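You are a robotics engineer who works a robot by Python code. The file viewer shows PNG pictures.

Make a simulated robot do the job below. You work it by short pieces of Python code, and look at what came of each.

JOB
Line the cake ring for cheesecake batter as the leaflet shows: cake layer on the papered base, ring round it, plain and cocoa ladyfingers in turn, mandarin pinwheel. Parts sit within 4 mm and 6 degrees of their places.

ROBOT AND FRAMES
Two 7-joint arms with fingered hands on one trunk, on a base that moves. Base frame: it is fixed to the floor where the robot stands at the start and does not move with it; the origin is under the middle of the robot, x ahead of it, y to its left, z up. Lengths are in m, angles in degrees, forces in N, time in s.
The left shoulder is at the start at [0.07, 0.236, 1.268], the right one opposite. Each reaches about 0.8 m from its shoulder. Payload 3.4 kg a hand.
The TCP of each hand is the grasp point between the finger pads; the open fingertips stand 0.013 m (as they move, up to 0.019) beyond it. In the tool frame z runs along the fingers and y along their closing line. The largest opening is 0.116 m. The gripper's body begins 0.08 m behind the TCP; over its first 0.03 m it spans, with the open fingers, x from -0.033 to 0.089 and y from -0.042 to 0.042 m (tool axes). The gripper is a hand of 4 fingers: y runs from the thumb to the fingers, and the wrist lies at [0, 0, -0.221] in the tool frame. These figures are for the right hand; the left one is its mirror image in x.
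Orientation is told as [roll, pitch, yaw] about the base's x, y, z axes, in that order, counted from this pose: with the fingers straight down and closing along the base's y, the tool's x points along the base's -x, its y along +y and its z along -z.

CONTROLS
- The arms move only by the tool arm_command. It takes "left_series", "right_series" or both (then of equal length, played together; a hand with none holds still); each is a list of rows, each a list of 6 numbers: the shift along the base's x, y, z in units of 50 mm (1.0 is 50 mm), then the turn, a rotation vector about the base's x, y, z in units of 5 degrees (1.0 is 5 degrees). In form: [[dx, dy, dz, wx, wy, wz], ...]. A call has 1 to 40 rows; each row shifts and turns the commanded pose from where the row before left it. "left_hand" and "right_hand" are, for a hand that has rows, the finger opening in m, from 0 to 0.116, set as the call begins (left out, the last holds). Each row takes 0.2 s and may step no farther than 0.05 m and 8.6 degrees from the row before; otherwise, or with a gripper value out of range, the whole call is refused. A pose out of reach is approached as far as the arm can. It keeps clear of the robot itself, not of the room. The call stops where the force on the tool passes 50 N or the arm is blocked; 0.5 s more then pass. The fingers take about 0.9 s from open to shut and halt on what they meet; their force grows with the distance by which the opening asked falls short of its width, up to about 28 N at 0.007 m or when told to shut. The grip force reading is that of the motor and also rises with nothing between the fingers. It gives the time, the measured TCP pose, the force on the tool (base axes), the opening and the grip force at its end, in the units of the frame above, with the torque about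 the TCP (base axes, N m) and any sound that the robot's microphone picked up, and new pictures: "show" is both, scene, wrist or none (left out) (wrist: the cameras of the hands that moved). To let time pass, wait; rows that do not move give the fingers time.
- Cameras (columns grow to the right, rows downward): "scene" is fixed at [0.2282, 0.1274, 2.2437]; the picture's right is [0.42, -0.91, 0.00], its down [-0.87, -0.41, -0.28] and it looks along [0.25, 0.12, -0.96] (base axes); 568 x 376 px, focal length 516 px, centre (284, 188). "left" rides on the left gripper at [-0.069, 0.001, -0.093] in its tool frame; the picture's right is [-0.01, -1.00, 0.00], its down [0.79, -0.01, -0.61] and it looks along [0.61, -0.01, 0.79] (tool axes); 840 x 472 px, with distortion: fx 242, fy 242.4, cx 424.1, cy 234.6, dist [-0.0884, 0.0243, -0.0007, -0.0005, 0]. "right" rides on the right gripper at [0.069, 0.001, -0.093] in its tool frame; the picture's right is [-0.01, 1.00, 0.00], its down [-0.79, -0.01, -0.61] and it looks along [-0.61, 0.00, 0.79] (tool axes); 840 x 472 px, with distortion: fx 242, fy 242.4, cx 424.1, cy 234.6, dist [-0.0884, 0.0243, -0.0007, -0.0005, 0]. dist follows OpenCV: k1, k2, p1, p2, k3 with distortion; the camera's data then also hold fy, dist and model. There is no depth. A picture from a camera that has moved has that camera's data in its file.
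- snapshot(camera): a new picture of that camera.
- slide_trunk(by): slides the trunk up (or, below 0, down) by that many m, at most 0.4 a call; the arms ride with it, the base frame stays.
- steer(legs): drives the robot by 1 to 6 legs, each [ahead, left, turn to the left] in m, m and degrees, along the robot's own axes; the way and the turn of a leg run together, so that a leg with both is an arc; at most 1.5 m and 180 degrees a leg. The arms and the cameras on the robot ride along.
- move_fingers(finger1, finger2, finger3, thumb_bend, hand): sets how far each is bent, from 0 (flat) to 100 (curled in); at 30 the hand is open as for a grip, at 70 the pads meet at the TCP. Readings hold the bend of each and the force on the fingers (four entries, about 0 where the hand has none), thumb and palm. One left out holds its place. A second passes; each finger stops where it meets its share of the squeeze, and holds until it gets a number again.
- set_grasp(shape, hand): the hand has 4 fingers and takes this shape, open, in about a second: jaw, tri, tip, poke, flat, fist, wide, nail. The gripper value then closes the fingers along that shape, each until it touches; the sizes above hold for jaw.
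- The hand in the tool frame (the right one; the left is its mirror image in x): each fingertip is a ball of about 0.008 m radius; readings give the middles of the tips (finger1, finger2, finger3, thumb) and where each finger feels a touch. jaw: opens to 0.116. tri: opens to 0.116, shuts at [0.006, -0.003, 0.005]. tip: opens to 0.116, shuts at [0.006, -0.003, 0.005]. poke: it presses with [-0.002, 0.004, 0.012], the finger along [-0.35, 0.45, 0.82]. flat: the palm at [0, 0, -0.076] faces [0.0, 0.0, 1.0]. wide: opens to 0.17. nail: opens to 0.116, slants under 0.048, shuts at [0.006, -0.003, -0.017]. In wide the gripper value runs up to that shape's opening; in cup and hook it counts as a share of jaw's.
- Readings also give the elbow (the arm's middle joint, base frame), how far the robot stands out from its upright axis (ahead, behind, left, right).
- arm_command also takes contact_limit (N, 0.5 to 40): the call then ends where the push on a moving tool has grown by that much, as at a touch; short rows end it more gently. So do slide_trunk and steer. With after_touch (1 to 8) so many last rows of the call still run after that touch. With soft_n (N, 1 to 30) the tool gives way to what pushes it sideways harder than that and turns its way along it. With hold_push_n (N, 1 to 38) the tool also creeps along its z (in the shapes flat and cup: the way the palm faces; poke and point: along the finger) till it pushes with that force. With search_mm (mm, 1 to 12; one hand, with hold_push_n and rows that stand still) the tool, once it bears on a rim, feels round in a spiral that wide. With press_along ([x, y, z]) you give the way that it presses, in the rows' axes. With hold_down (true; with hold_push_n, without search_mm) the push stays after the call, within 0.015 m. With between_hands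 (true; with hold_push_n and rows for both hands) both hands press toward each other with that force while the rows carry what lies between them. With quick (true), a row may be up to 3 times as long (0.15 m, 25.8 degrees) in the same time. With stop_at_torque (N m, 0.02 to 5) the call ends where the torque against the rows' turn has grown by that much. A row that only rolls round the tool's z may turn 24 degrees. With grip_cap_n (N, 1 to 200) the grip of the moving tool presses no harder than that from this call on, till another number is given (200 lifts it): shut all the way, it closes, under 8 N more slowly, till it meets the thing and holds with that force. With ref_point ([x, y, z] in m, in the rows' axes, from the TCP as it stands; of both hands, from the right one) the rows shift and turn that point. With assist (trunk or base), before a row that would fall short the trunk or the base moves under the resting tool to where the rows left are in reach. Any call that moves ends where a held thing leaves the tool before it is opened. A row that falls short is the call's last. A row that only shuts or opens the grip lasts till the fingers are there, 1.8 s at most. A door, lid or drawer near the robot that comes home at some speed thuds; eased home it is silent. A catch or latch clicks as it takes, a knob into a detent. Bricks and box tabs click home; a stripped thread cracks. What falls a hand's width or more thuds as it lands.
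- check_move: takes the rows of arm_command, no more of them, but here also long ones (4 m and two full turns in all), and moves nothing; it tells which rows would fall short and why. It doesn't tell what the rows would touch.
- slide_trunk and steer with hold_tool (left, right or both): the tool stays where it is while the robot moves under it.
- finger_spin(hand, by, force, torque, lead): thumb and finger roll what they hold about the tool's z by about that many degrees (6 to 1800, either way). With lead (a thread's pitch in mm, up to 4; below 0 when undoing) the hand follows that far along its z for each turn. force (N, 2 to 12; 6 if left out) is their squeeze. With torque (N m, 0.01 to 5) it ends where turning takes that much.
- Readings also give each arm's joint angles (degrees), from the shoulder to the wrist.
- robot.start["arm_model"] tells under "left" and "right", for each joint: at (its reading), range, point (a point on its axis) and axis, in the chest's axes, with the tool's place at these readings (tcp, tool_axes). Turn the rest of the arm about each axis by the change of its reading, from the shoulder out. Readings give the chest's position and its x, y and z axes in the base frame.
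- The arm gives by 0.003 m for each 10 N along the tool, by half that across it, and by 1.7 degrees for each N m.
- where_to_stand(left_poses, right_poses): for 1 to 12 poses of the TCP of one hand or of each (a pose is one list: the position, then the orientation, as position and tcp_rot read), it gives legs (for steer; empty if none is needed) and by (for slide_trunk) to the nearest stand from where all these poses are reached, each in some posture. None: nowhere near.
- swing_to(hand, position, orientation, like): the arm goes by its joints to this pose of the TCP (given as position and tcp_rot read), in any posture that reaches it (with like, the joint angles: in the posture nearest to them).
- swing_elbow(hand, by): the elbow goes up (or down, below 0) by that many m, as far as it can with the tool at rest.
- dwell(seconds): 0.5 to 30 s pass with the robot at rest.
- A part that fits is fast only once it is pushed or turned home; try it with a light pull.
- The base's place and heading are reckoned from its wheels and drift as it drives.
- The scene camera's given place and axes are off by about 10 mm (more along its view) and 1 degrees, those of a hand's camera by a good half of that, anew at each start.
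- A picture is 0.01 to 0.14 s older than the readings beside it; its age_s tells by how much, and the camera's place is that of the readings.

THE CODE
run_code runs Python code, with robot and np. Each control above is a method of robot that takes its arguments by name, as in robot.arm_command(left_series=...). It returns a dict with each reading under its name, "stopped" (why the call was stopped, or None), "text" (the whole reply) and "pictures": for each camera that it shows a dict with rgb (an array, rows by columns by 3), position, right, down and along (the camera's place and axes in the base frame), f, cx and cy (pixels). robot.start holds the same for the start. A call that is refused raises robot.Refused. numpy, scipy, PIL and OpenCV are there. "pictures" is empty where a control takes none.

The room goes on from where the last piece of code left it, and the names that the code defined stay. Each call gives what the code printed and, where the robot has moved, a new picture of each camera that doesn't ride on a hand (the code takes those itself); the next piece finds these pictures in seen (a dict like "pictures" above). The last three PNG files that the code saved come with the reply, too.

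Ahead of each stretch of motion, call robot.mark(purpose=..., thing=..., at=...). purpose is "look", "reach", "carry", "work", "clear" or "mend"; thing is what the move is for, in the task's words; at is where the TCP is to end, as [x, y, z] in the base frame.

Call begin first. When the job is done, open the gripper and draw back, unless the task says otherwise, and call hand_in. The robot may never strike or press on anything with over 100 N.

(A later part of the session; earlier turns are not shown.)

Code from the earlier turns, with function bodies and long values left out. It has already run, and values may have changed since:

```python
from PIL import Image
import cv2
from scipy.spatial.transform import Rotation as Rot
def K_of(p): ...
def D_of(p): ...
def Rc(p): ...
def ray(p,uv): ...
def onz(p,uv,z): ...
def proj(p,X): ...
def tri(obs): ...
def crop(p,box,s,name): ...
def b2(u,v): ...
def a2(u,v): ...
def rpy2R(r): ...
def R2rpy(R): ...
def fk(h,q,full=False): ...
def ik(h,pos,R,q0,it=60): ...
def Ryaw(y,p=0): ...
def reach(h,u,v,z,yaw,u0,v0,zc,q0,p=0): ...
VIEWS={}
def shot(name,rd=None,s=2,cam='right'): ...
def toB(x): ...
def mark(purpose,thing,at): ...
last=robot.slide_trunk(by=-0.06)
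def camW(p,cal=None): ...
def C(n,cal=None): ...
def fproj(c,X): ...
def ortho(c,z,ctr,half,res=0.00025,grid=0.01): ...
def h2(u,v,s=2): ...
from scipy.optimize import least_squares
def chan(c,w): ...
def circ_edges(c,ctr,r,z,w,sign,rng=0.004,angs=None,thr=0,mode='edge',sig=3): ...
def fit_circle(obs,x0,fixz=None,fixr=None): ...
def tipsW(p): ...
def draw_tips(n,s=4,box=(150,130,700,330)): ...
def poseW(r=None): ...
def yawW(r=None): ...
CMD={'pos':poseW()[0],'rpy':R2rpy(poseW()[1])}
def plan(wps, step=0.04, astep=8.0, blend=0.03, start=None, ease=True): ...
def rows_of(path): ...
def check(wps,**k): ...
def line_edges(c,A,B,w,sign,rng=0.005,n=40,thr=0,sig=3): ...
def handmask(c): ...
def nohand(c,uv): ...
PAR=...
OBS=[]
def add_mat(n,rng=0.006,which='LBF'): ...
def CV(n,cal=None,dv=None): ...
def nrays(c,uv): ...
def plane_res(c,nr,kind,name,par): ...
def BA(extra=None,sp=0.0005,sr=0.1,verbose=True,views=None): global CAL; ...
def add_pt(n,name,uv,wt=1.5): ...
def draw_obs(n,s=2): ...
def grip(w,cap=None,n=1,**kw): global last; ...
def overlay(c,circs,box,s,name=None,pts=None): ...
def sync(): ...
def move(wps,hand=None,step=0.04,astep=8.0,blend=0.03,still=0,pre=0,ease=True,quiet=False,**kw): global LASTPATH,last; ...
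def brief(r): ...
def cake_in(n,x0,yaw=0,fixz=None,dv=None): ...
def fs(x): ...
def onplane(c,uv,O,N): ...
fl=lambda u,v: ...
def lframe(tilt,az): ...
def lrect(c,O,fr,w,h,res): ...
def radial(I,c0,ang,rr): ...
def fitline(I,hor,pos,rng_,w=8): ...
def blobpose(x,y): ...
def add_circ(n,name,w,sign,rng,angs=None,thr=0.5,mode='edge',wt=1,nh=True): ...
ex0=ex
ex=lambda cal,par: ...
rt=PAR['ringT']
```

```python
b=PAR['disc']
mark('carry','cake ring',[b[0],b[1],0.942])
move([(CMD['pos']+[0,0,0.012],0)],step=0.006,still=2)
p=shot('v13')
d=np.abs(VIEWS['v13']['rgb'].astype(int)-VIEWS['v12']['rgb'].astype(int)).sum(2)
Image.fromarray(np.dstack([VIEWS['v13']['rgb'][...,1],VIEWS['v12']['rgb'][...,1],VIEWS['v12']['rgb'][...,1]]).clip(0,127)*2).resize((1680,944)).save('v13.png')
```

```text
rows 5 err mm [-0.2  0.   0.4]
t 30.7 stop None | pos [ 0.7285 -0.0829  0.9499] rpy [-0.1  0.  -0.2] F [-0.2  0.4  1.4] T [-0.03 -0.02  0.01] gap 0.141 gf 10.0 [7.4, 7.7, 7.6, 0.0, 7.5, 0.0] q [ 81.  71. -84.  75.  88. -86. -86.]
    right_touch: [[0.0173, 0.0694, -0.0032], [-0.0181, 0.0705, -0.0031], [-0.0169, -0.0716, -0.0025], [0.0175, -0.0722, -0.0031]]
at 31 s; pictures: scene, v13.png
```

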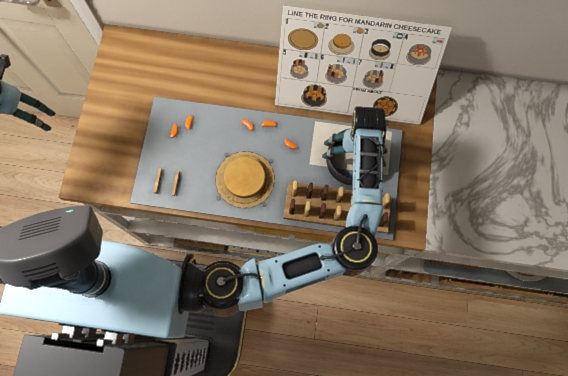

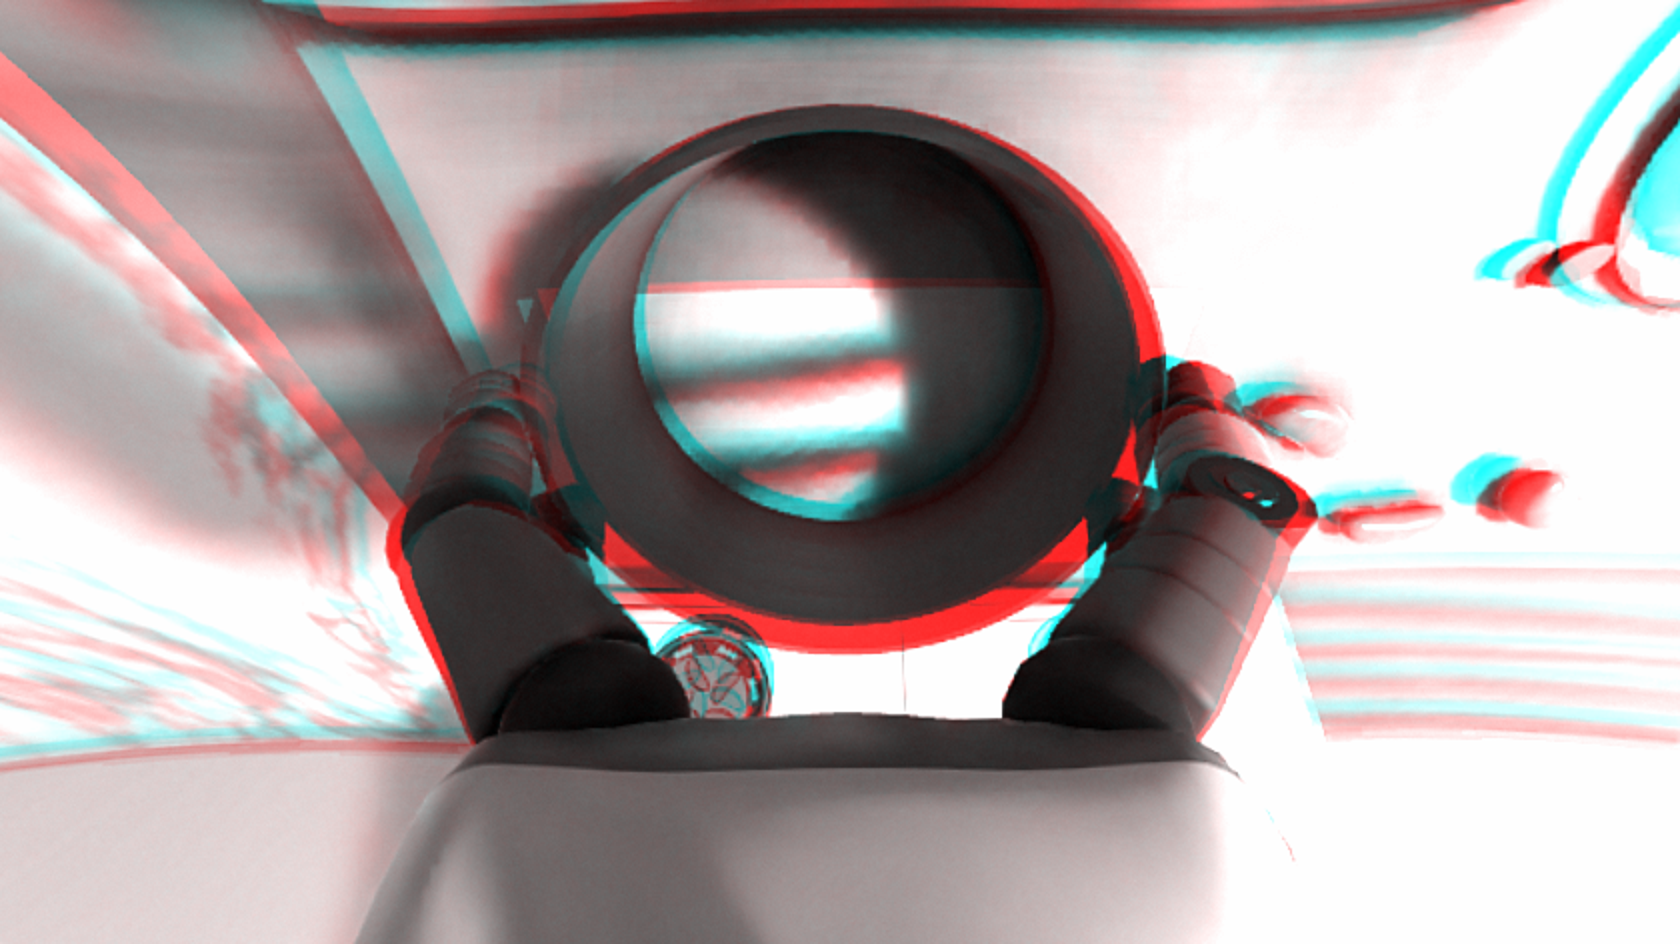

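```python
print(last['right_fingertips'])
move([(CMD['pos']+[0,0,0.006],0)],step=0.002,still=3,ease=False)
print(last['right_fingertips'])
p=shot('v14',s=0)
Image.fromarray(np.dstack([VIEWS['v14']['rgb'][...,1],VIEWS['v13']['rgb'][...,1],VIEWS['v13']['rgb'][...,1]]).clip(0,127)*2).resize((1680,944)).save('a.png')
```

```text
[[0.0186, 0.0767, -0.002], [-0.0184, 0.0769, -0.002], [-0.0192, -0.0777, -0.0035], [0.0187, -0.0784, -0.0027]]
rows 6 err mm [-0.8 -0.6 -0.3]
t 32.3 stop stopped in row 6 (right hand): the held thing left the tool; the commanded pose is now the measured one | pos [ 0.7279 -0.0836  0.9552] rpy [-0.1  0.  -0.2] F [ 0.4 -0.7 -0.9] T [0.02 0.02 0.02] gap 0.1196 gf 0.0 [0.0, 0.0, 0.1, 0.0, 0.1, 0.0] q [ 81.  71. -84.  75.  88. -87. -86.]
[[0.0191, 0.0675, 0.0037], [-0.0191, 0.0681, 0.0033], [-0.0188, -0.0672, 0.0041], [0.0194, -0.0677, 0.0041]]
at 32 s; pictures: scene, a.png
```

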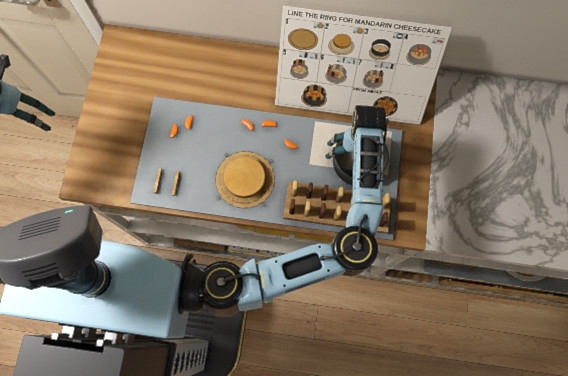

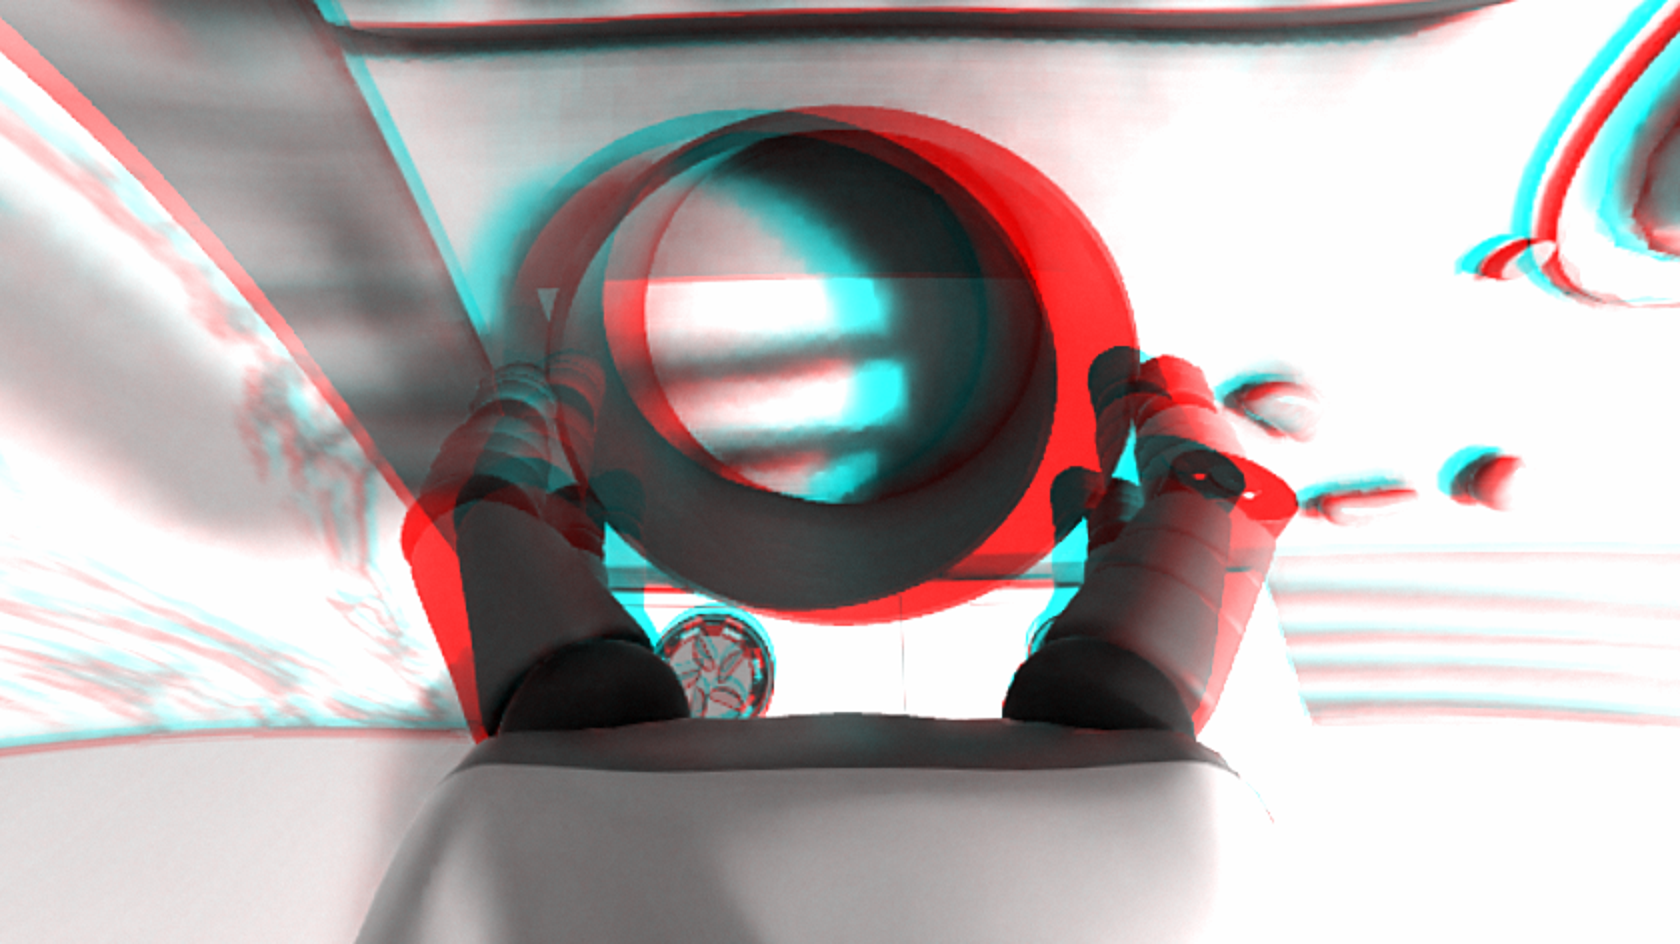

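```python
p=shot('v14')
c=CV('v14')
rt=np.array([0.7284,-0.102,0.0735,0.9495])
for g in [0.008,0.004]:
    uv=circ_edges(c,rt[:2],rt[2],rt[3],[1,1,1],1,g,np.r_[np.arange(-30,200,3)],thr=1.0)
    r=fit_circle([(c,uv)],rt,fixr=0.0735);rt=r[0];print(r)
overlay(c,[rt,[rt[0],rt[1],0.070,0.888]],(200,30,650,340),3,'a.png',uv);
print(tipsW(VIEWS['v14']))
```

```text
(array([ 0.7275, -0.1006,  0.0735,  0.9493]), np.float64(0.11769579386233797), 77)
(array([ 0.7275, -0.1005,  0.0735,  0.9492]), np.float64(0.11611006064622675), 77)
[[ 0.709  -0.016   0.9514]
 [ 0.7472 -0.0155  0.9518]
 [ 0.7464 -0.1508  0.9512]
 [ 0.7082 -0.1512  0.9512]]
at 32 s; pictures: v14.png, a.png
```

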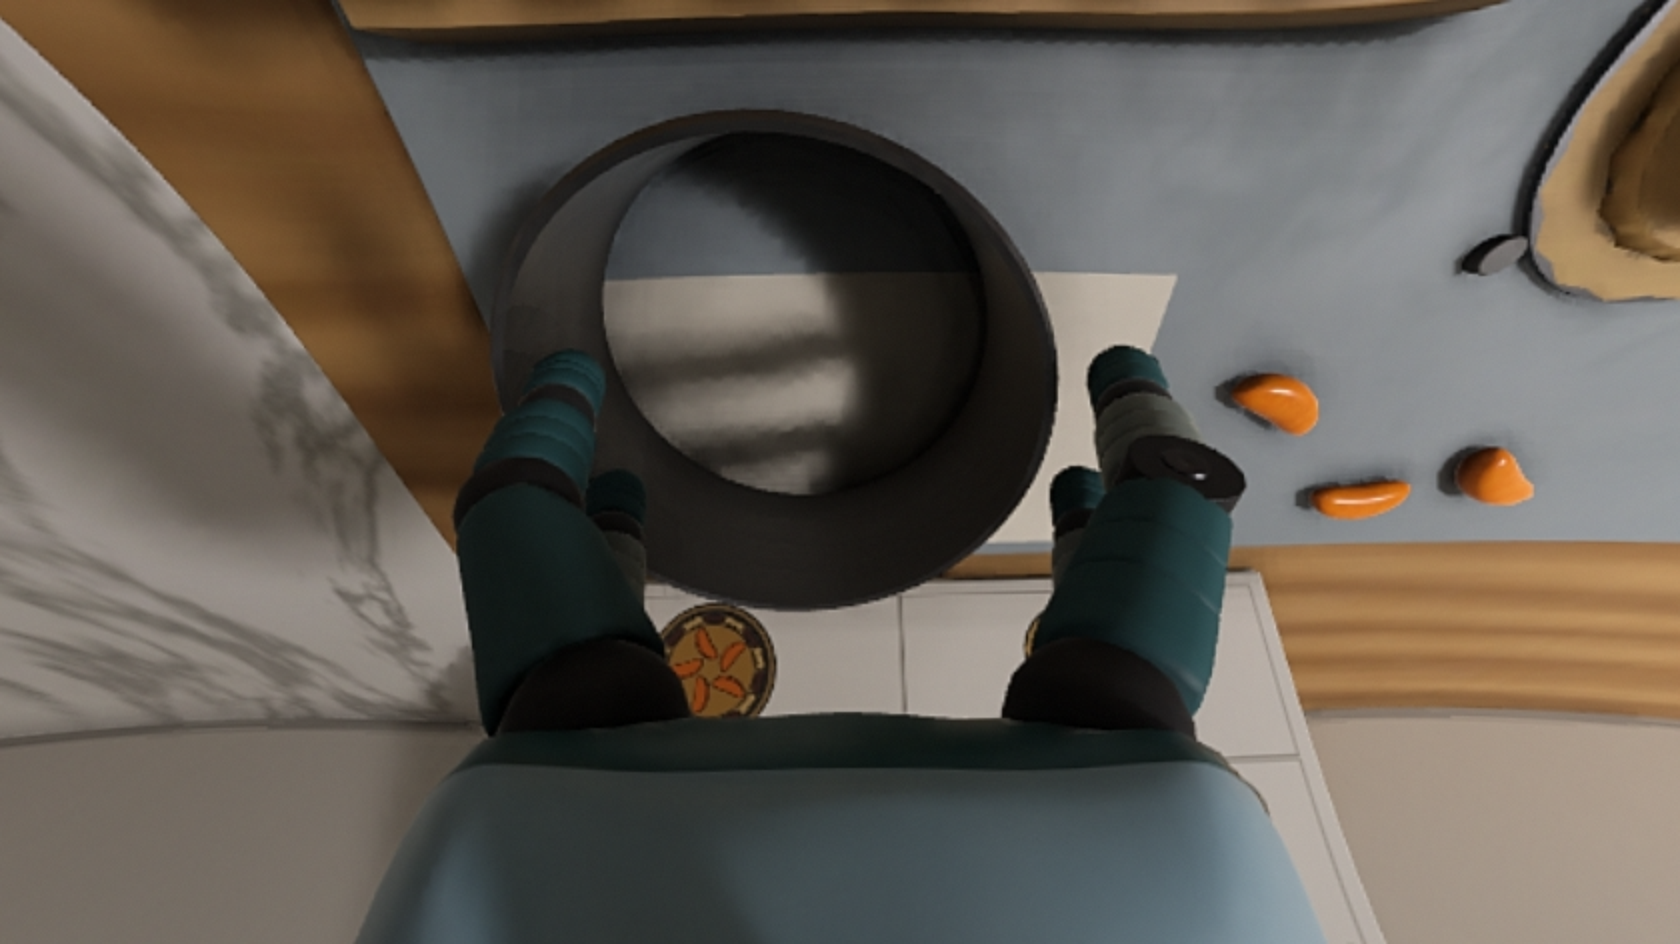

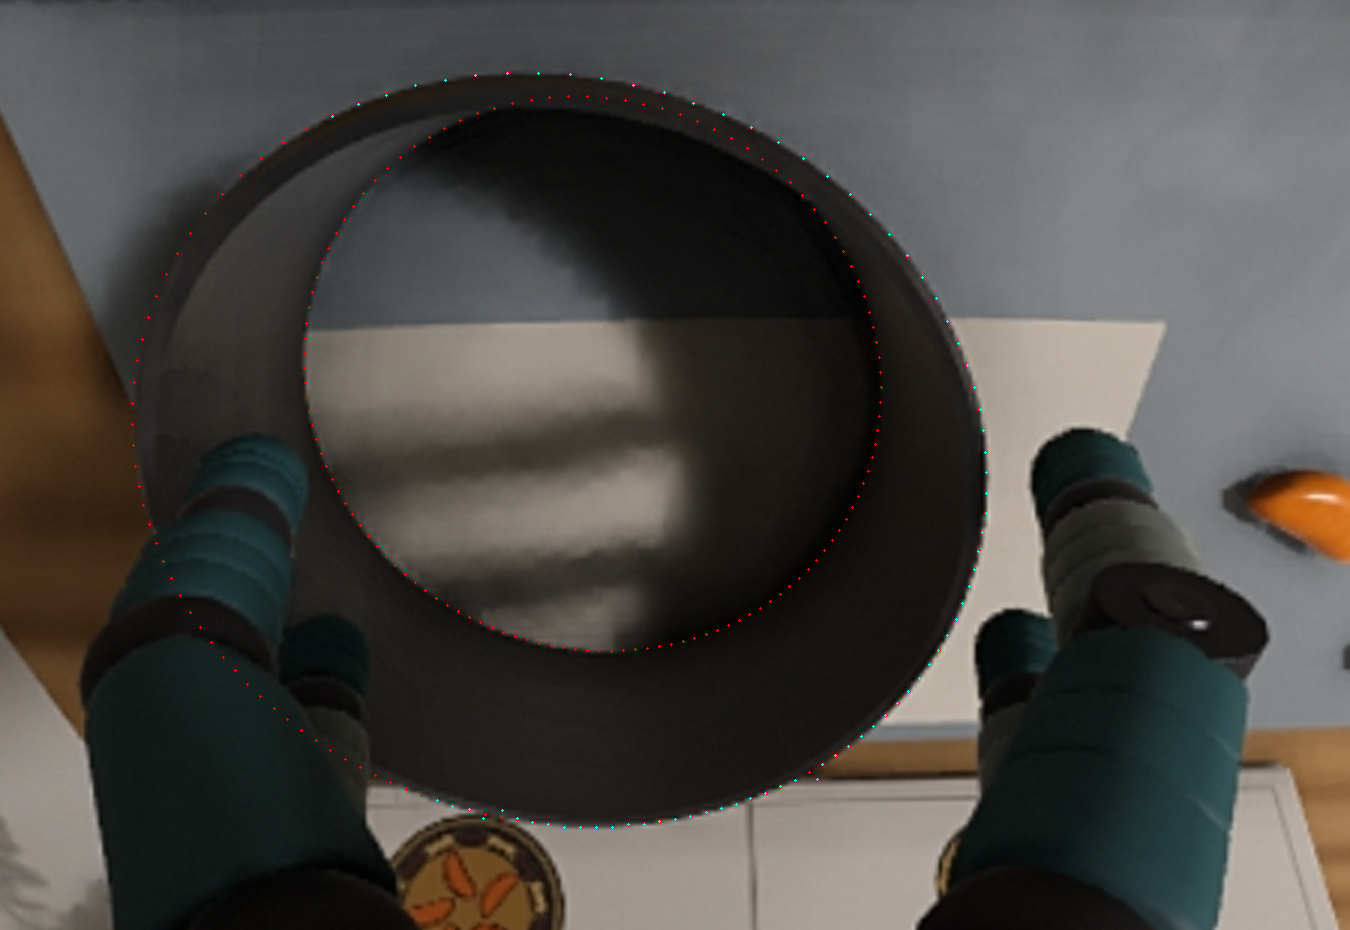

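```python
CMD['pos']=poseW()[0];CMD['rpy']=np.zeros(3)
mark('mend','cake ring',[rt[0],rt[1],0.942])
p0=CMD['pos'].copy()
move([([p0[0],p0[1],0.976],0)],step=0.02)
move([([rt[0]+0.0003,rt[1]+0.0005,0.976],0),([rt[0]+0.0003,rt[1]+0.0005,0.942],0)],hand=0.085,step=0.012,blend=0.008)
grip(0.108,cap=14,n=3)
p=shot('v15')
```

```text
rows 3 err mm [-0.5  0.1 -0.7]
t 33.4 stop None | pos [ 0.7274 -0.0835  0.9753] rpy [-0.1  0.  -0.2] F [ 0.4 -0.1 -0.5] T [-0.01  0.01  0.01] gap 0.1208 gf 0.1 [0.0, 0.0, 0.1, 0.0, 0.1, 0.1] q [ 83.  72. -82.  76.  88. -90. -86.]
rows 5 err mm [ 1.8 -1.1  0.7]
t 34.9 stop None | pos [ 0.7295 -0.1011  0.9427] rpy [-0.1  0.  -0.2] F [-0.9  1.1 -0.2] T [ 0.04  0.02 -0.03] gap 0.0826 gf 0.2 [0.1, 0.0, 0.0, 0.1, 0.1, 0.1] q [ 79.  71. -83.  71.  88. -86. -89.]
t 36.5 stop None | pos [ 0.7294 -0.1011  0.943 ] rpy [-0.1 -0.1 -0.3] F [ 1.1 -1.9  2.3] T [ 0.06 -0.01 -0.01] gap 0.1065 gf 0.1 [7.0, 6.0, 5.4, 0.0, 5.9, 0.0] q [ 79.  71. -83.  71.  88. -85. -89.]
    right_touch: [[0.0233, 0.0671, 0.0052], [-0.0229, 0.0646, 0.0047], [-0.0229, -0.066, 0.0048], [0.0239, -0.0674, 0.0036]]
tips [[0.0192, 0.058, 0.0058], [-0.0188, 0.0577, 0.006], [-0.0196, -0.0584, 0.0062], [0.0187, -0.0598, 0.0046]]
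at 37 s; pictures: scene, v15.png
```

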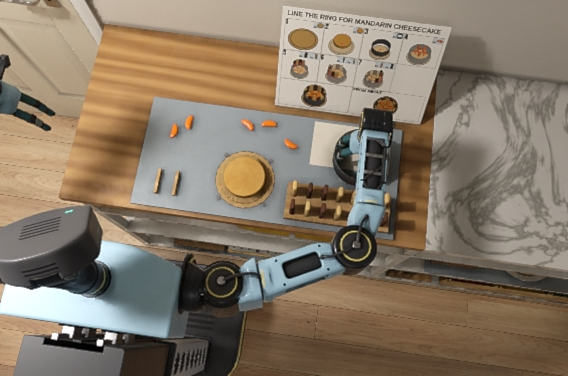

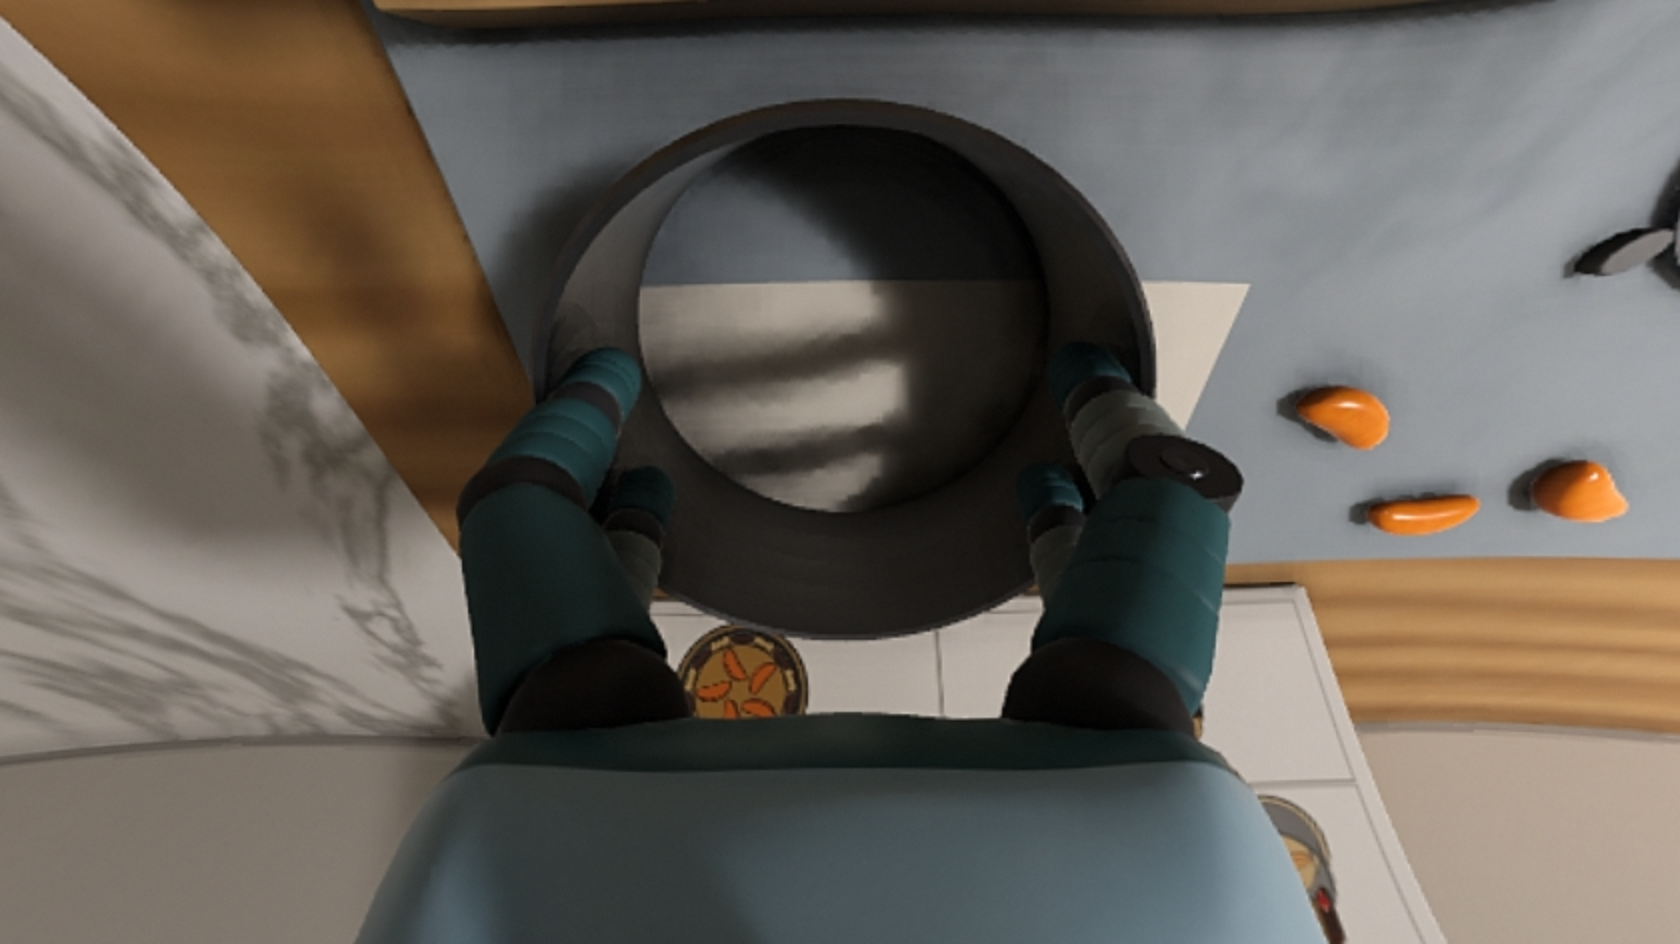

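```python
b=PAR['disc']
mark('carry','cake ring',[b[0],b[1],0.946])
move([(CMD['pos']+[0,0,0.012],0)],step=0.006,still=2)
p=shot('v16',s=0)
def cmp(a,b,name='a.png',g=2): Image.fromarray((np.dstack([VIEWS[a]['rgb'][...,1],VIEWS[b]['rgb'][...,1],VIEWS[b]['rgb'][...,1]]).astype(float)*g).clip(0,255).astype(np.uint8)).resize((1680,944),Image.BICUBIC).save(name)
cmp('v16','v15')
```

```text
rows 5 err mm [ 0.3 -0.6 -0.4]
t 38.2 stop None | pos [ 0.7281 -0.1007  0.9536] rpy [-0.1 -0.1 -0.2] F [-0.   0.6 -0.7] T [ 0.01  0.03 -0.01] gap 0.1078 gf 0.0 [12.6, 12.5, 11.4, 0.1, 13.3, 0.0] q [ 80.  71. -82.  72.  87. -87. -89.]
    right_touch: [[0.0232, 0.0663, 0.0049], [-0.0232, 0.0643, 0.0045], [-0.0233, -0.0663, 0.0045], [0.0226, -0.0675, 0.0056]]
at 38 s; pictures: scene, a.png
```

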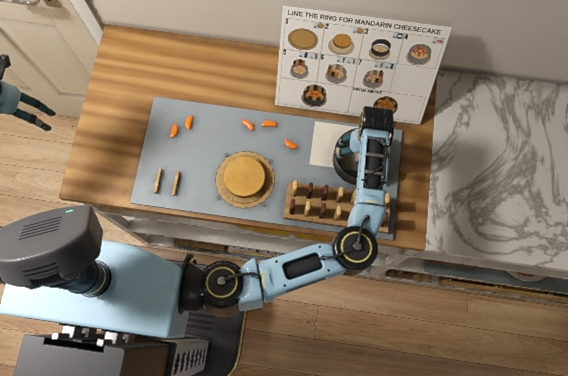

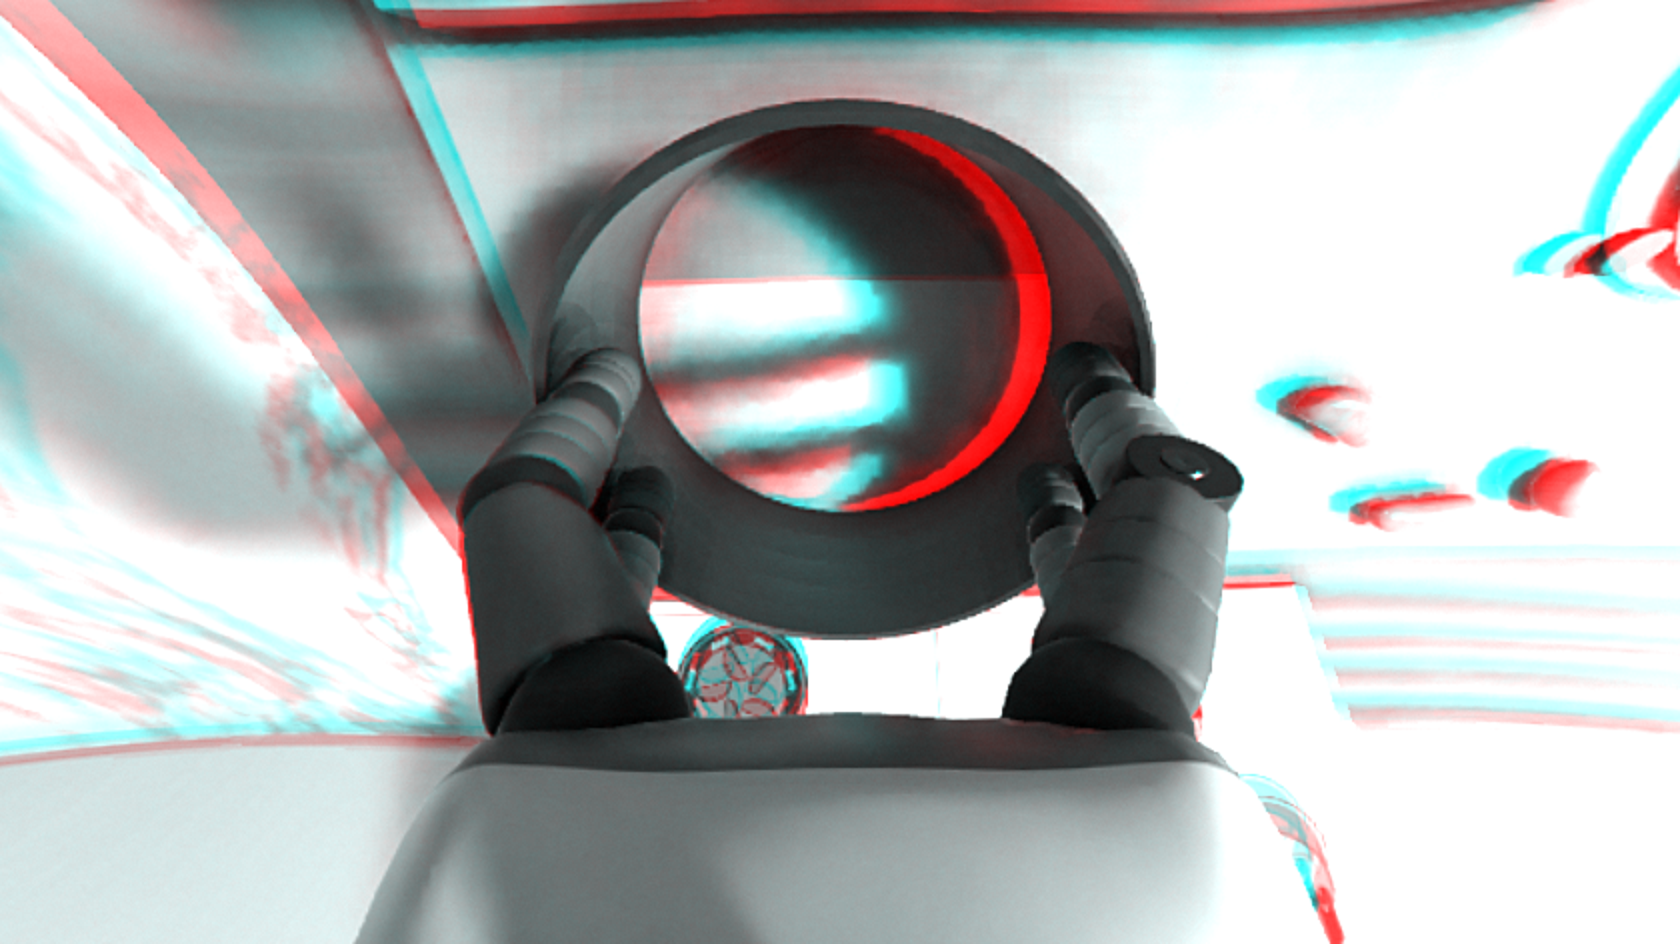

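```python
p0=CMD['pos'].copy()
wp=[([p0[0]+0.003,p0[1],0.995],0),([0.73,0.135,0.998],0),([b[0]+0.0003,b[1]+0.001,0.998],0),([b[0]+0.0003,b[1]+0.001,0.962],0)]
move(wp,step=0.03,blend=[0.025,0.04,0.012])
p=shot('v17')
```

```text
rows 15 err mm [-1.3 -1.4  1.6]
t 42.7 stop None | pos [0.6298 0.2032 0.9636] rpy [-0.1 -0.2 -0.2] F [ 0.5 -0.1 -1.7] T [ 0.01 -0.04  0.01] gap 0.1065 gf 0.1 [19.8, 25.3, 17.9, 0.1, 25.1, 0.1] q [ 79.  61. -83. 124.  84. -91. -27.]
    right_touch: [[0.0231, 0.0625, 0.0012], [-0.023, 0.0626, 0.015], [-0.0232, -0.0688, 0.0039], [0.0232, -0.0697, 0.0028]]
at 43 s; pictures: scene, v17.png
```

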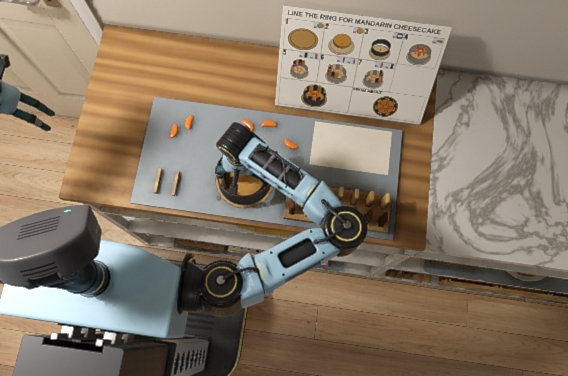

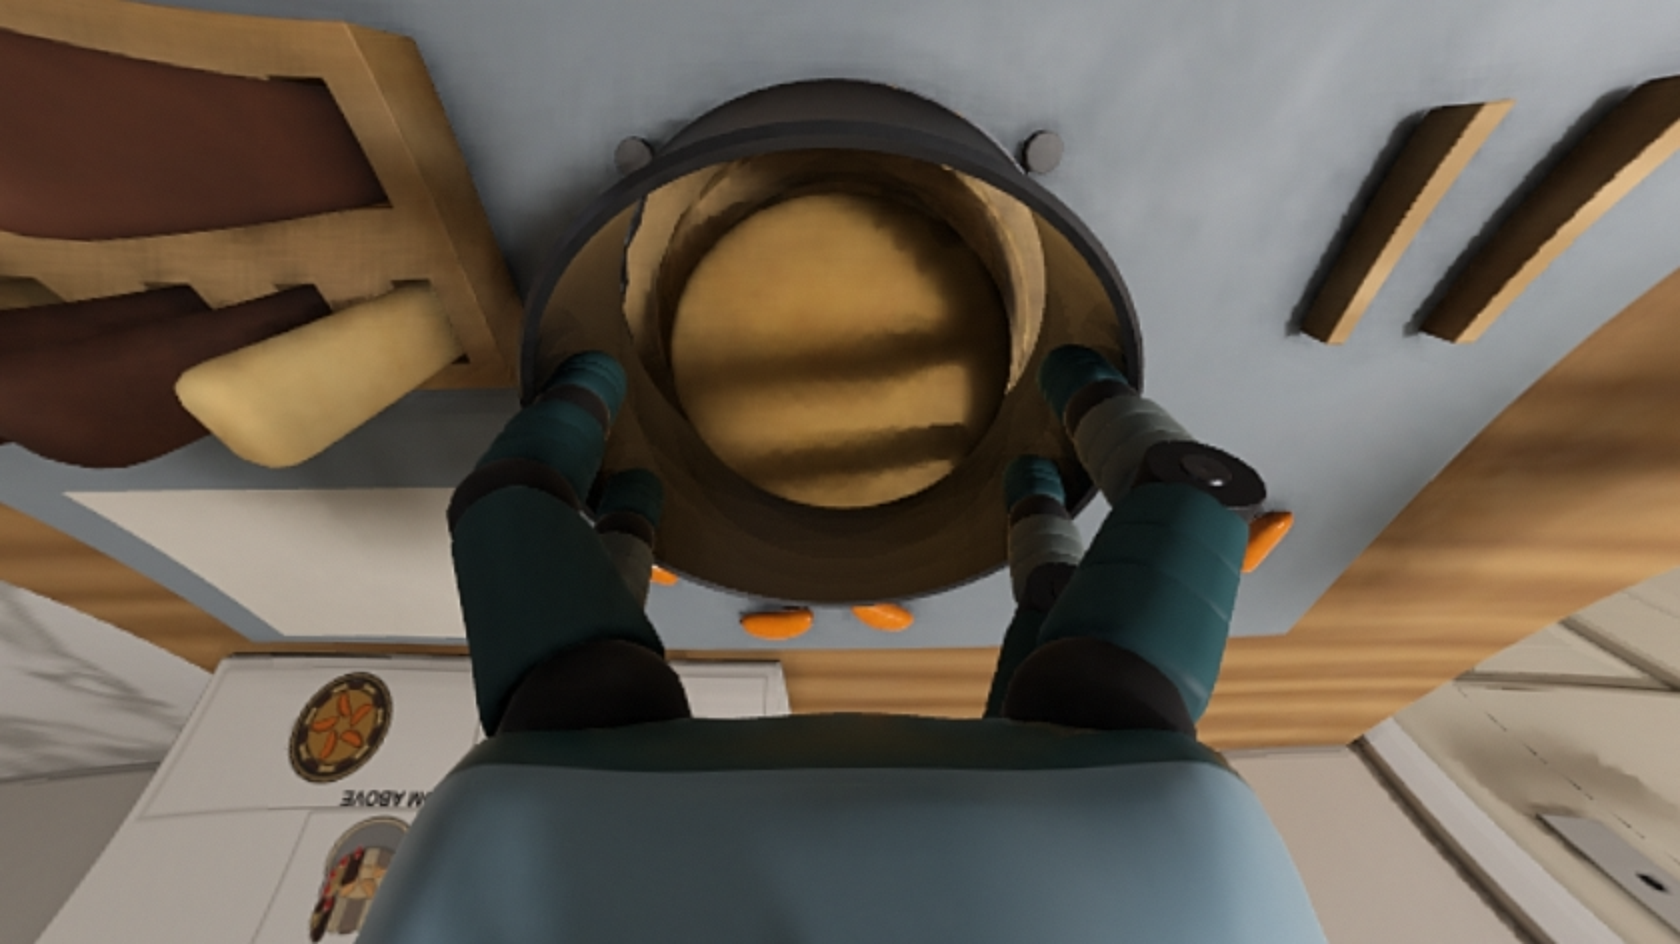

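```python
print(last['right_fingertips'],last['right_bend'])
p=shot('v18',s=0)
c=CV('v18')
def ringpts(x,r,h,a):  # x: centre of top rim, tilt rotvec xy
    R=Rot.from_rotvec([x[3],x[4],0]).as_matrix();a=np.radians(a)
    return x[:3]+np.c_[r*np.cos(a),r*np.sin(a),np.full(len(a),-h)]@R.T
def ringres(c,x,uv,r,h):
    R=Rot.from_rotvec([x[3],x[4],0]).as_matrix();O=x[:3]-h*R[:,2]
    return (np.linalg.norm(onplane(c,uv,O,R[:,2]).reshape(-1,3)-O,axis=1)-r)*1000
H2=lambda L:np.array([h2(*q) for q in L])
topo=H2([(835,120),(700,141),(620,180),(560,240),(528,300),(521,360),(960,136),(1040,178),(1100,240),(1135,310),(1143,370),(830,606),(750,600),(680,580),(930,596),(1000,570)])
boto=H2([(835,78),(750,90),(690,120),(920,92),(980,125)])
boti=H2([(840,507),(770,495),(700,450),(650,375),(622,300),(910,497),(970,455),(1020,380),(1044,290),(1040,230)])
def fr_(x): return np.r_[ringres(c,x,topo,0.0735,0),ringres(c,x,boto,0.0735,0.06),ringres(c,x,boti,0.070,0.0612)]
s=least_squares(fr_,[0.63,0.2,0.97,0,0.1],loss='soft_l1',x_scale=0.01);x=s.x;print(x[:3],np.degrees(x[3:]),s.fun.round(1))
B=ringpts(x,0.0715,0.0612,np.arange(0,360,45.));print(B,B.mean(0))
im=cv2.resize((255*(c['rgb']/255.)**0.65).astype(np.uint8),None,fx=4,fy=4,interpolation=cv2.INTER_CUBIC)
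for r_,h_ in [(0.0735,0),(0.070,0.0612)]:
    for uv in fproj(c,ringpts(x,r_,h_,np.arange(0,360,3.))): cv2.circle(im,tuple(int(round((q+.5)*4-.5)) for q in uv),1,(255,0,0),-1)
Image.fromarray(im[100:1300,900:2500]).save('a.png')
RX=x
```

```text
[[0.0187, 0.0561, 0.0041], [-0.0188, 0.0542, 0.01], [-0.0192, -0.0618, 0.005], [0.0185, -0.0628, 0.0039]] [37.0, 37.0, 33.0, 33.0]
[0.6298 0.2015 0.9657] [-0.7188  6.4534] [-1.4 -1.1 -0.5 -0.2  0.4  0.1 -0.5 -0.3 -0.3 -0.   0.2 -4.4 -2.   0.2
 -2.6 -1.7  0.3  0.8  1.5  0.8  1.3 15.4 12.8  5.5 -0.7  1.5 15.5  7.3
  0.   0.4  2.2]
[[0.6939 0.2007 0.8969]
 [0.6731 0.2513 0.8986]
 [0.6228 0.2722 0.904 ]
 [0.5726 0.2513 0.91  ]
 [0.5518 0.2008 0.913 ]
 [0.5727 0.1502 0.9112]
 [0.6229 0.1292 0.9058]
 [0.6732 0.1501 0.8999]] [0.6229 0.2007 0.9049]
at 43 s; pictures: a.png
```

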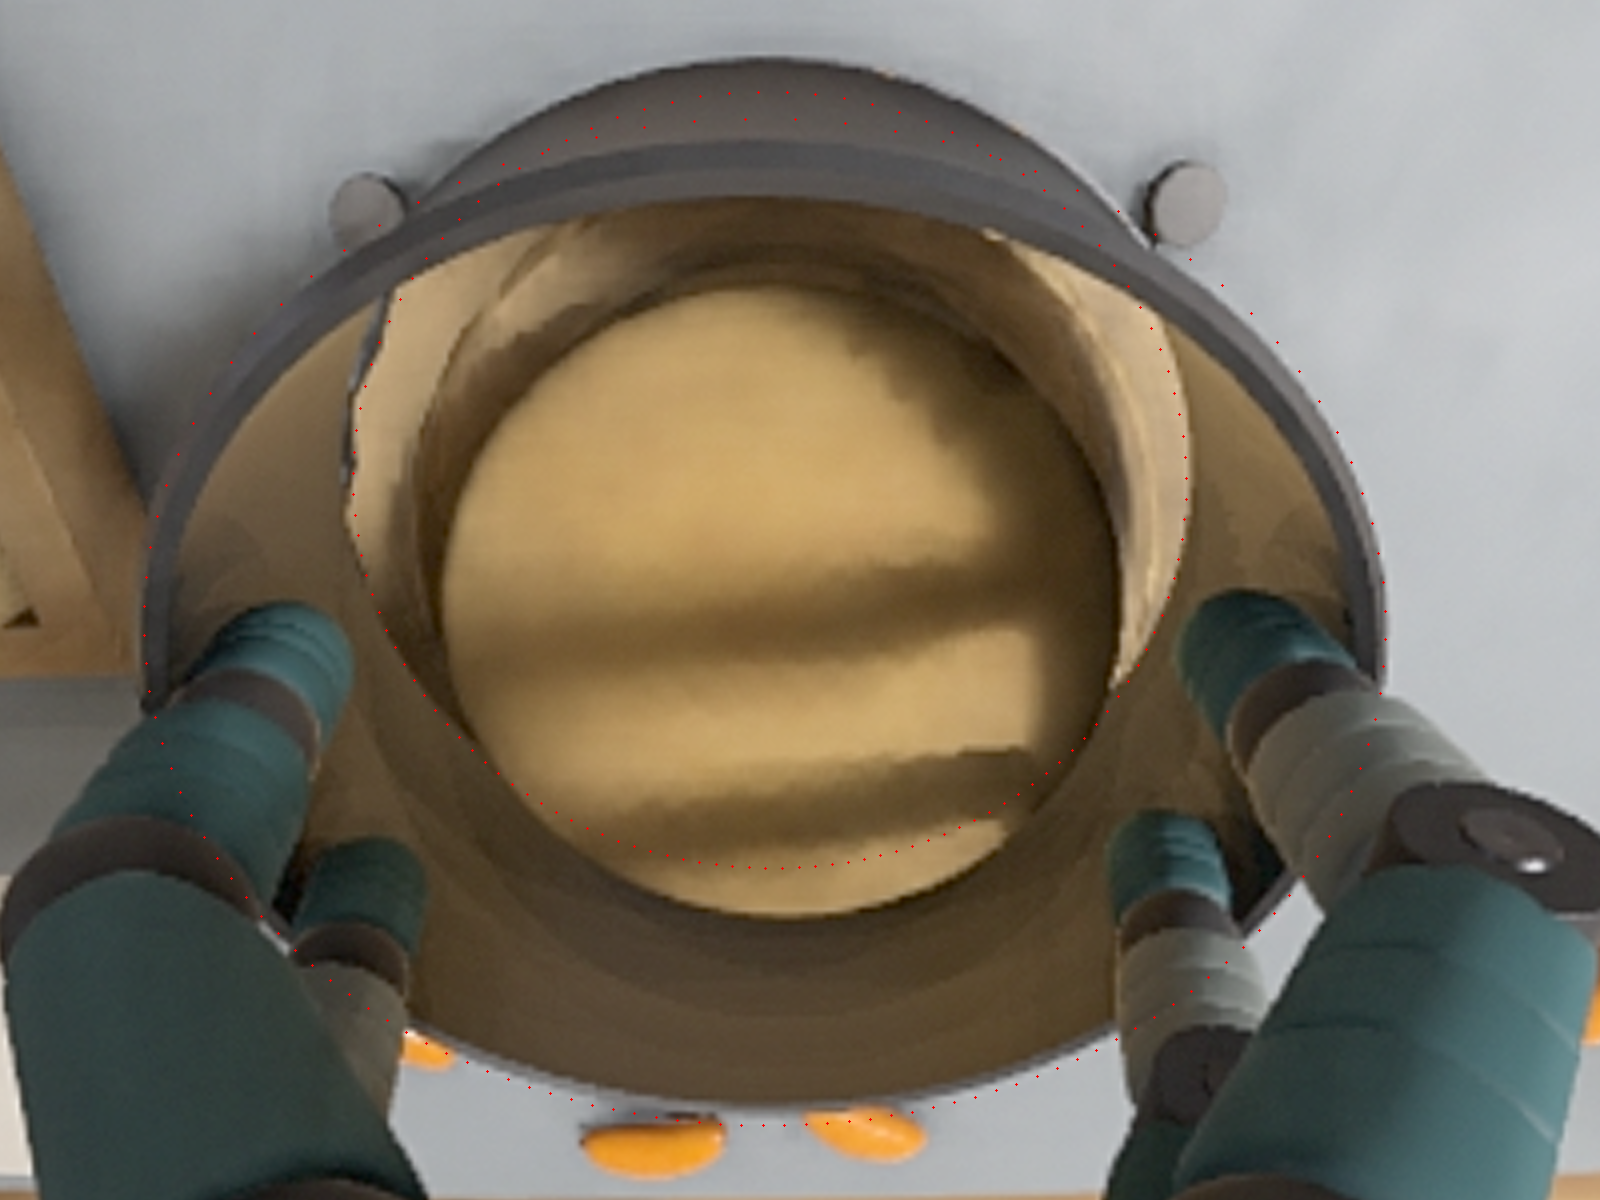

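```python
H4=lambda L:np.array([h2(q[0]+900,q[1]+100,4) for q in L])
topo=H4([(770,140),(600,160),(450,203),(340,255),(230,362),(165,480),(141,620),(950,160),(1100,218),(1250,328),(1345,462),(1387,600),(770,1110),(600,1095),(450,1046),(950,1092),(1090,1042)])
boto=H4([(770,57),(620,78),(500,135),(430,190),(900,75),(1020,130)])
boti=H4([(345,510),(362,575),(410,660),(460,725),(1192,470),(1186,400),(1160,320),(1175,570),(1125,675)])
s=least_squares(fr_,[0.63,0.2,0.97,0,0.1],loss='soft_l1',x_scale=0.01);x=s.x;print(x[:3],np.degrees(x[3:]),s.fun.round(1))
B=ringpts(x,0.0715,0.0612,np.arange(0,360,45.));print(B,B.mean(0));RX=x
cke=H4([(790,915),(680,900),(580,850),(480,755),(443,610),(470,470),(560,355),(700,293),(900,898),(1000,850),(1085,740),(1120,600),(1100,480)])
print('cake',fit_circle([(c,cke)],[0.63,0.204,0.055,0.9225],fixr=0.0549),fit_circle([(c,cke)],[0.63,0.204,0.055,0.9225],fixz=0.9222))
print('pins',onz(c,H4([(367,210),(1186,203)]),0.8912))
im=cv2.resize((255*(c['rgb']/255.)**0.65).astype(np.uint8),None,fx=4,fy=4,interpolation=cv2.INTER_CUBIC)
for r_,h_ in [(0.0735,0),(0.070,0.0612),(0.0735,0.06)]:
    for uv in fproj(c,ringpts(x,r_,h_,np.arange(0,360,3.))): cv2.circle(im,tuple(int(round((q+.5)*4-.5)) for q in uv),1,(255,0,0),-1)
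Image.fromarray(im[100:1300,900:2500]).save('a.png')
```

```text
[0.6307 0.2012 0.9654] [-0.5365  8.7093] [-0.  -0.3  0.   0.6  0.5  0.3  0.   0.2  0.2  0.1  0.   0.5 -1.   0.2
  0.4  0.2 -0.2 -1.  -0.8 -0.6 -0.1 -0.8 -0.7  1.1  0.8 -0.7 -0.4  0.5
  0.6  0.6 -0.1 -0.3]
[[0.6921 0.2006 0.8941]
 [0.6714 0.2512 0.8968]
 [0.6214 0.2722 0.9043]
 [0.5714 0.2513 0.9121]
 [0.5508 0.2007 0.9158]
 [0.5715 0.1501 0.9131]
 [0.6215 0.1292 0.9056]
 [0.6715 0.1501 0.8977]] [0.6215 0.2007 0.9049]
cake (array([0.6295, 0.2025, 0.0549, 0.9216]), np.float64(0.3406003350744577), 13) (array([0.6292, 0.2025, 0.0547, 0.9222]), np.float64(0.3432215032099159), 13)
pins [[0.5661 0.1393 0.8912]
 [0.5668 0.2656 0.8912]]
at 43 s; pictures: a.png
```

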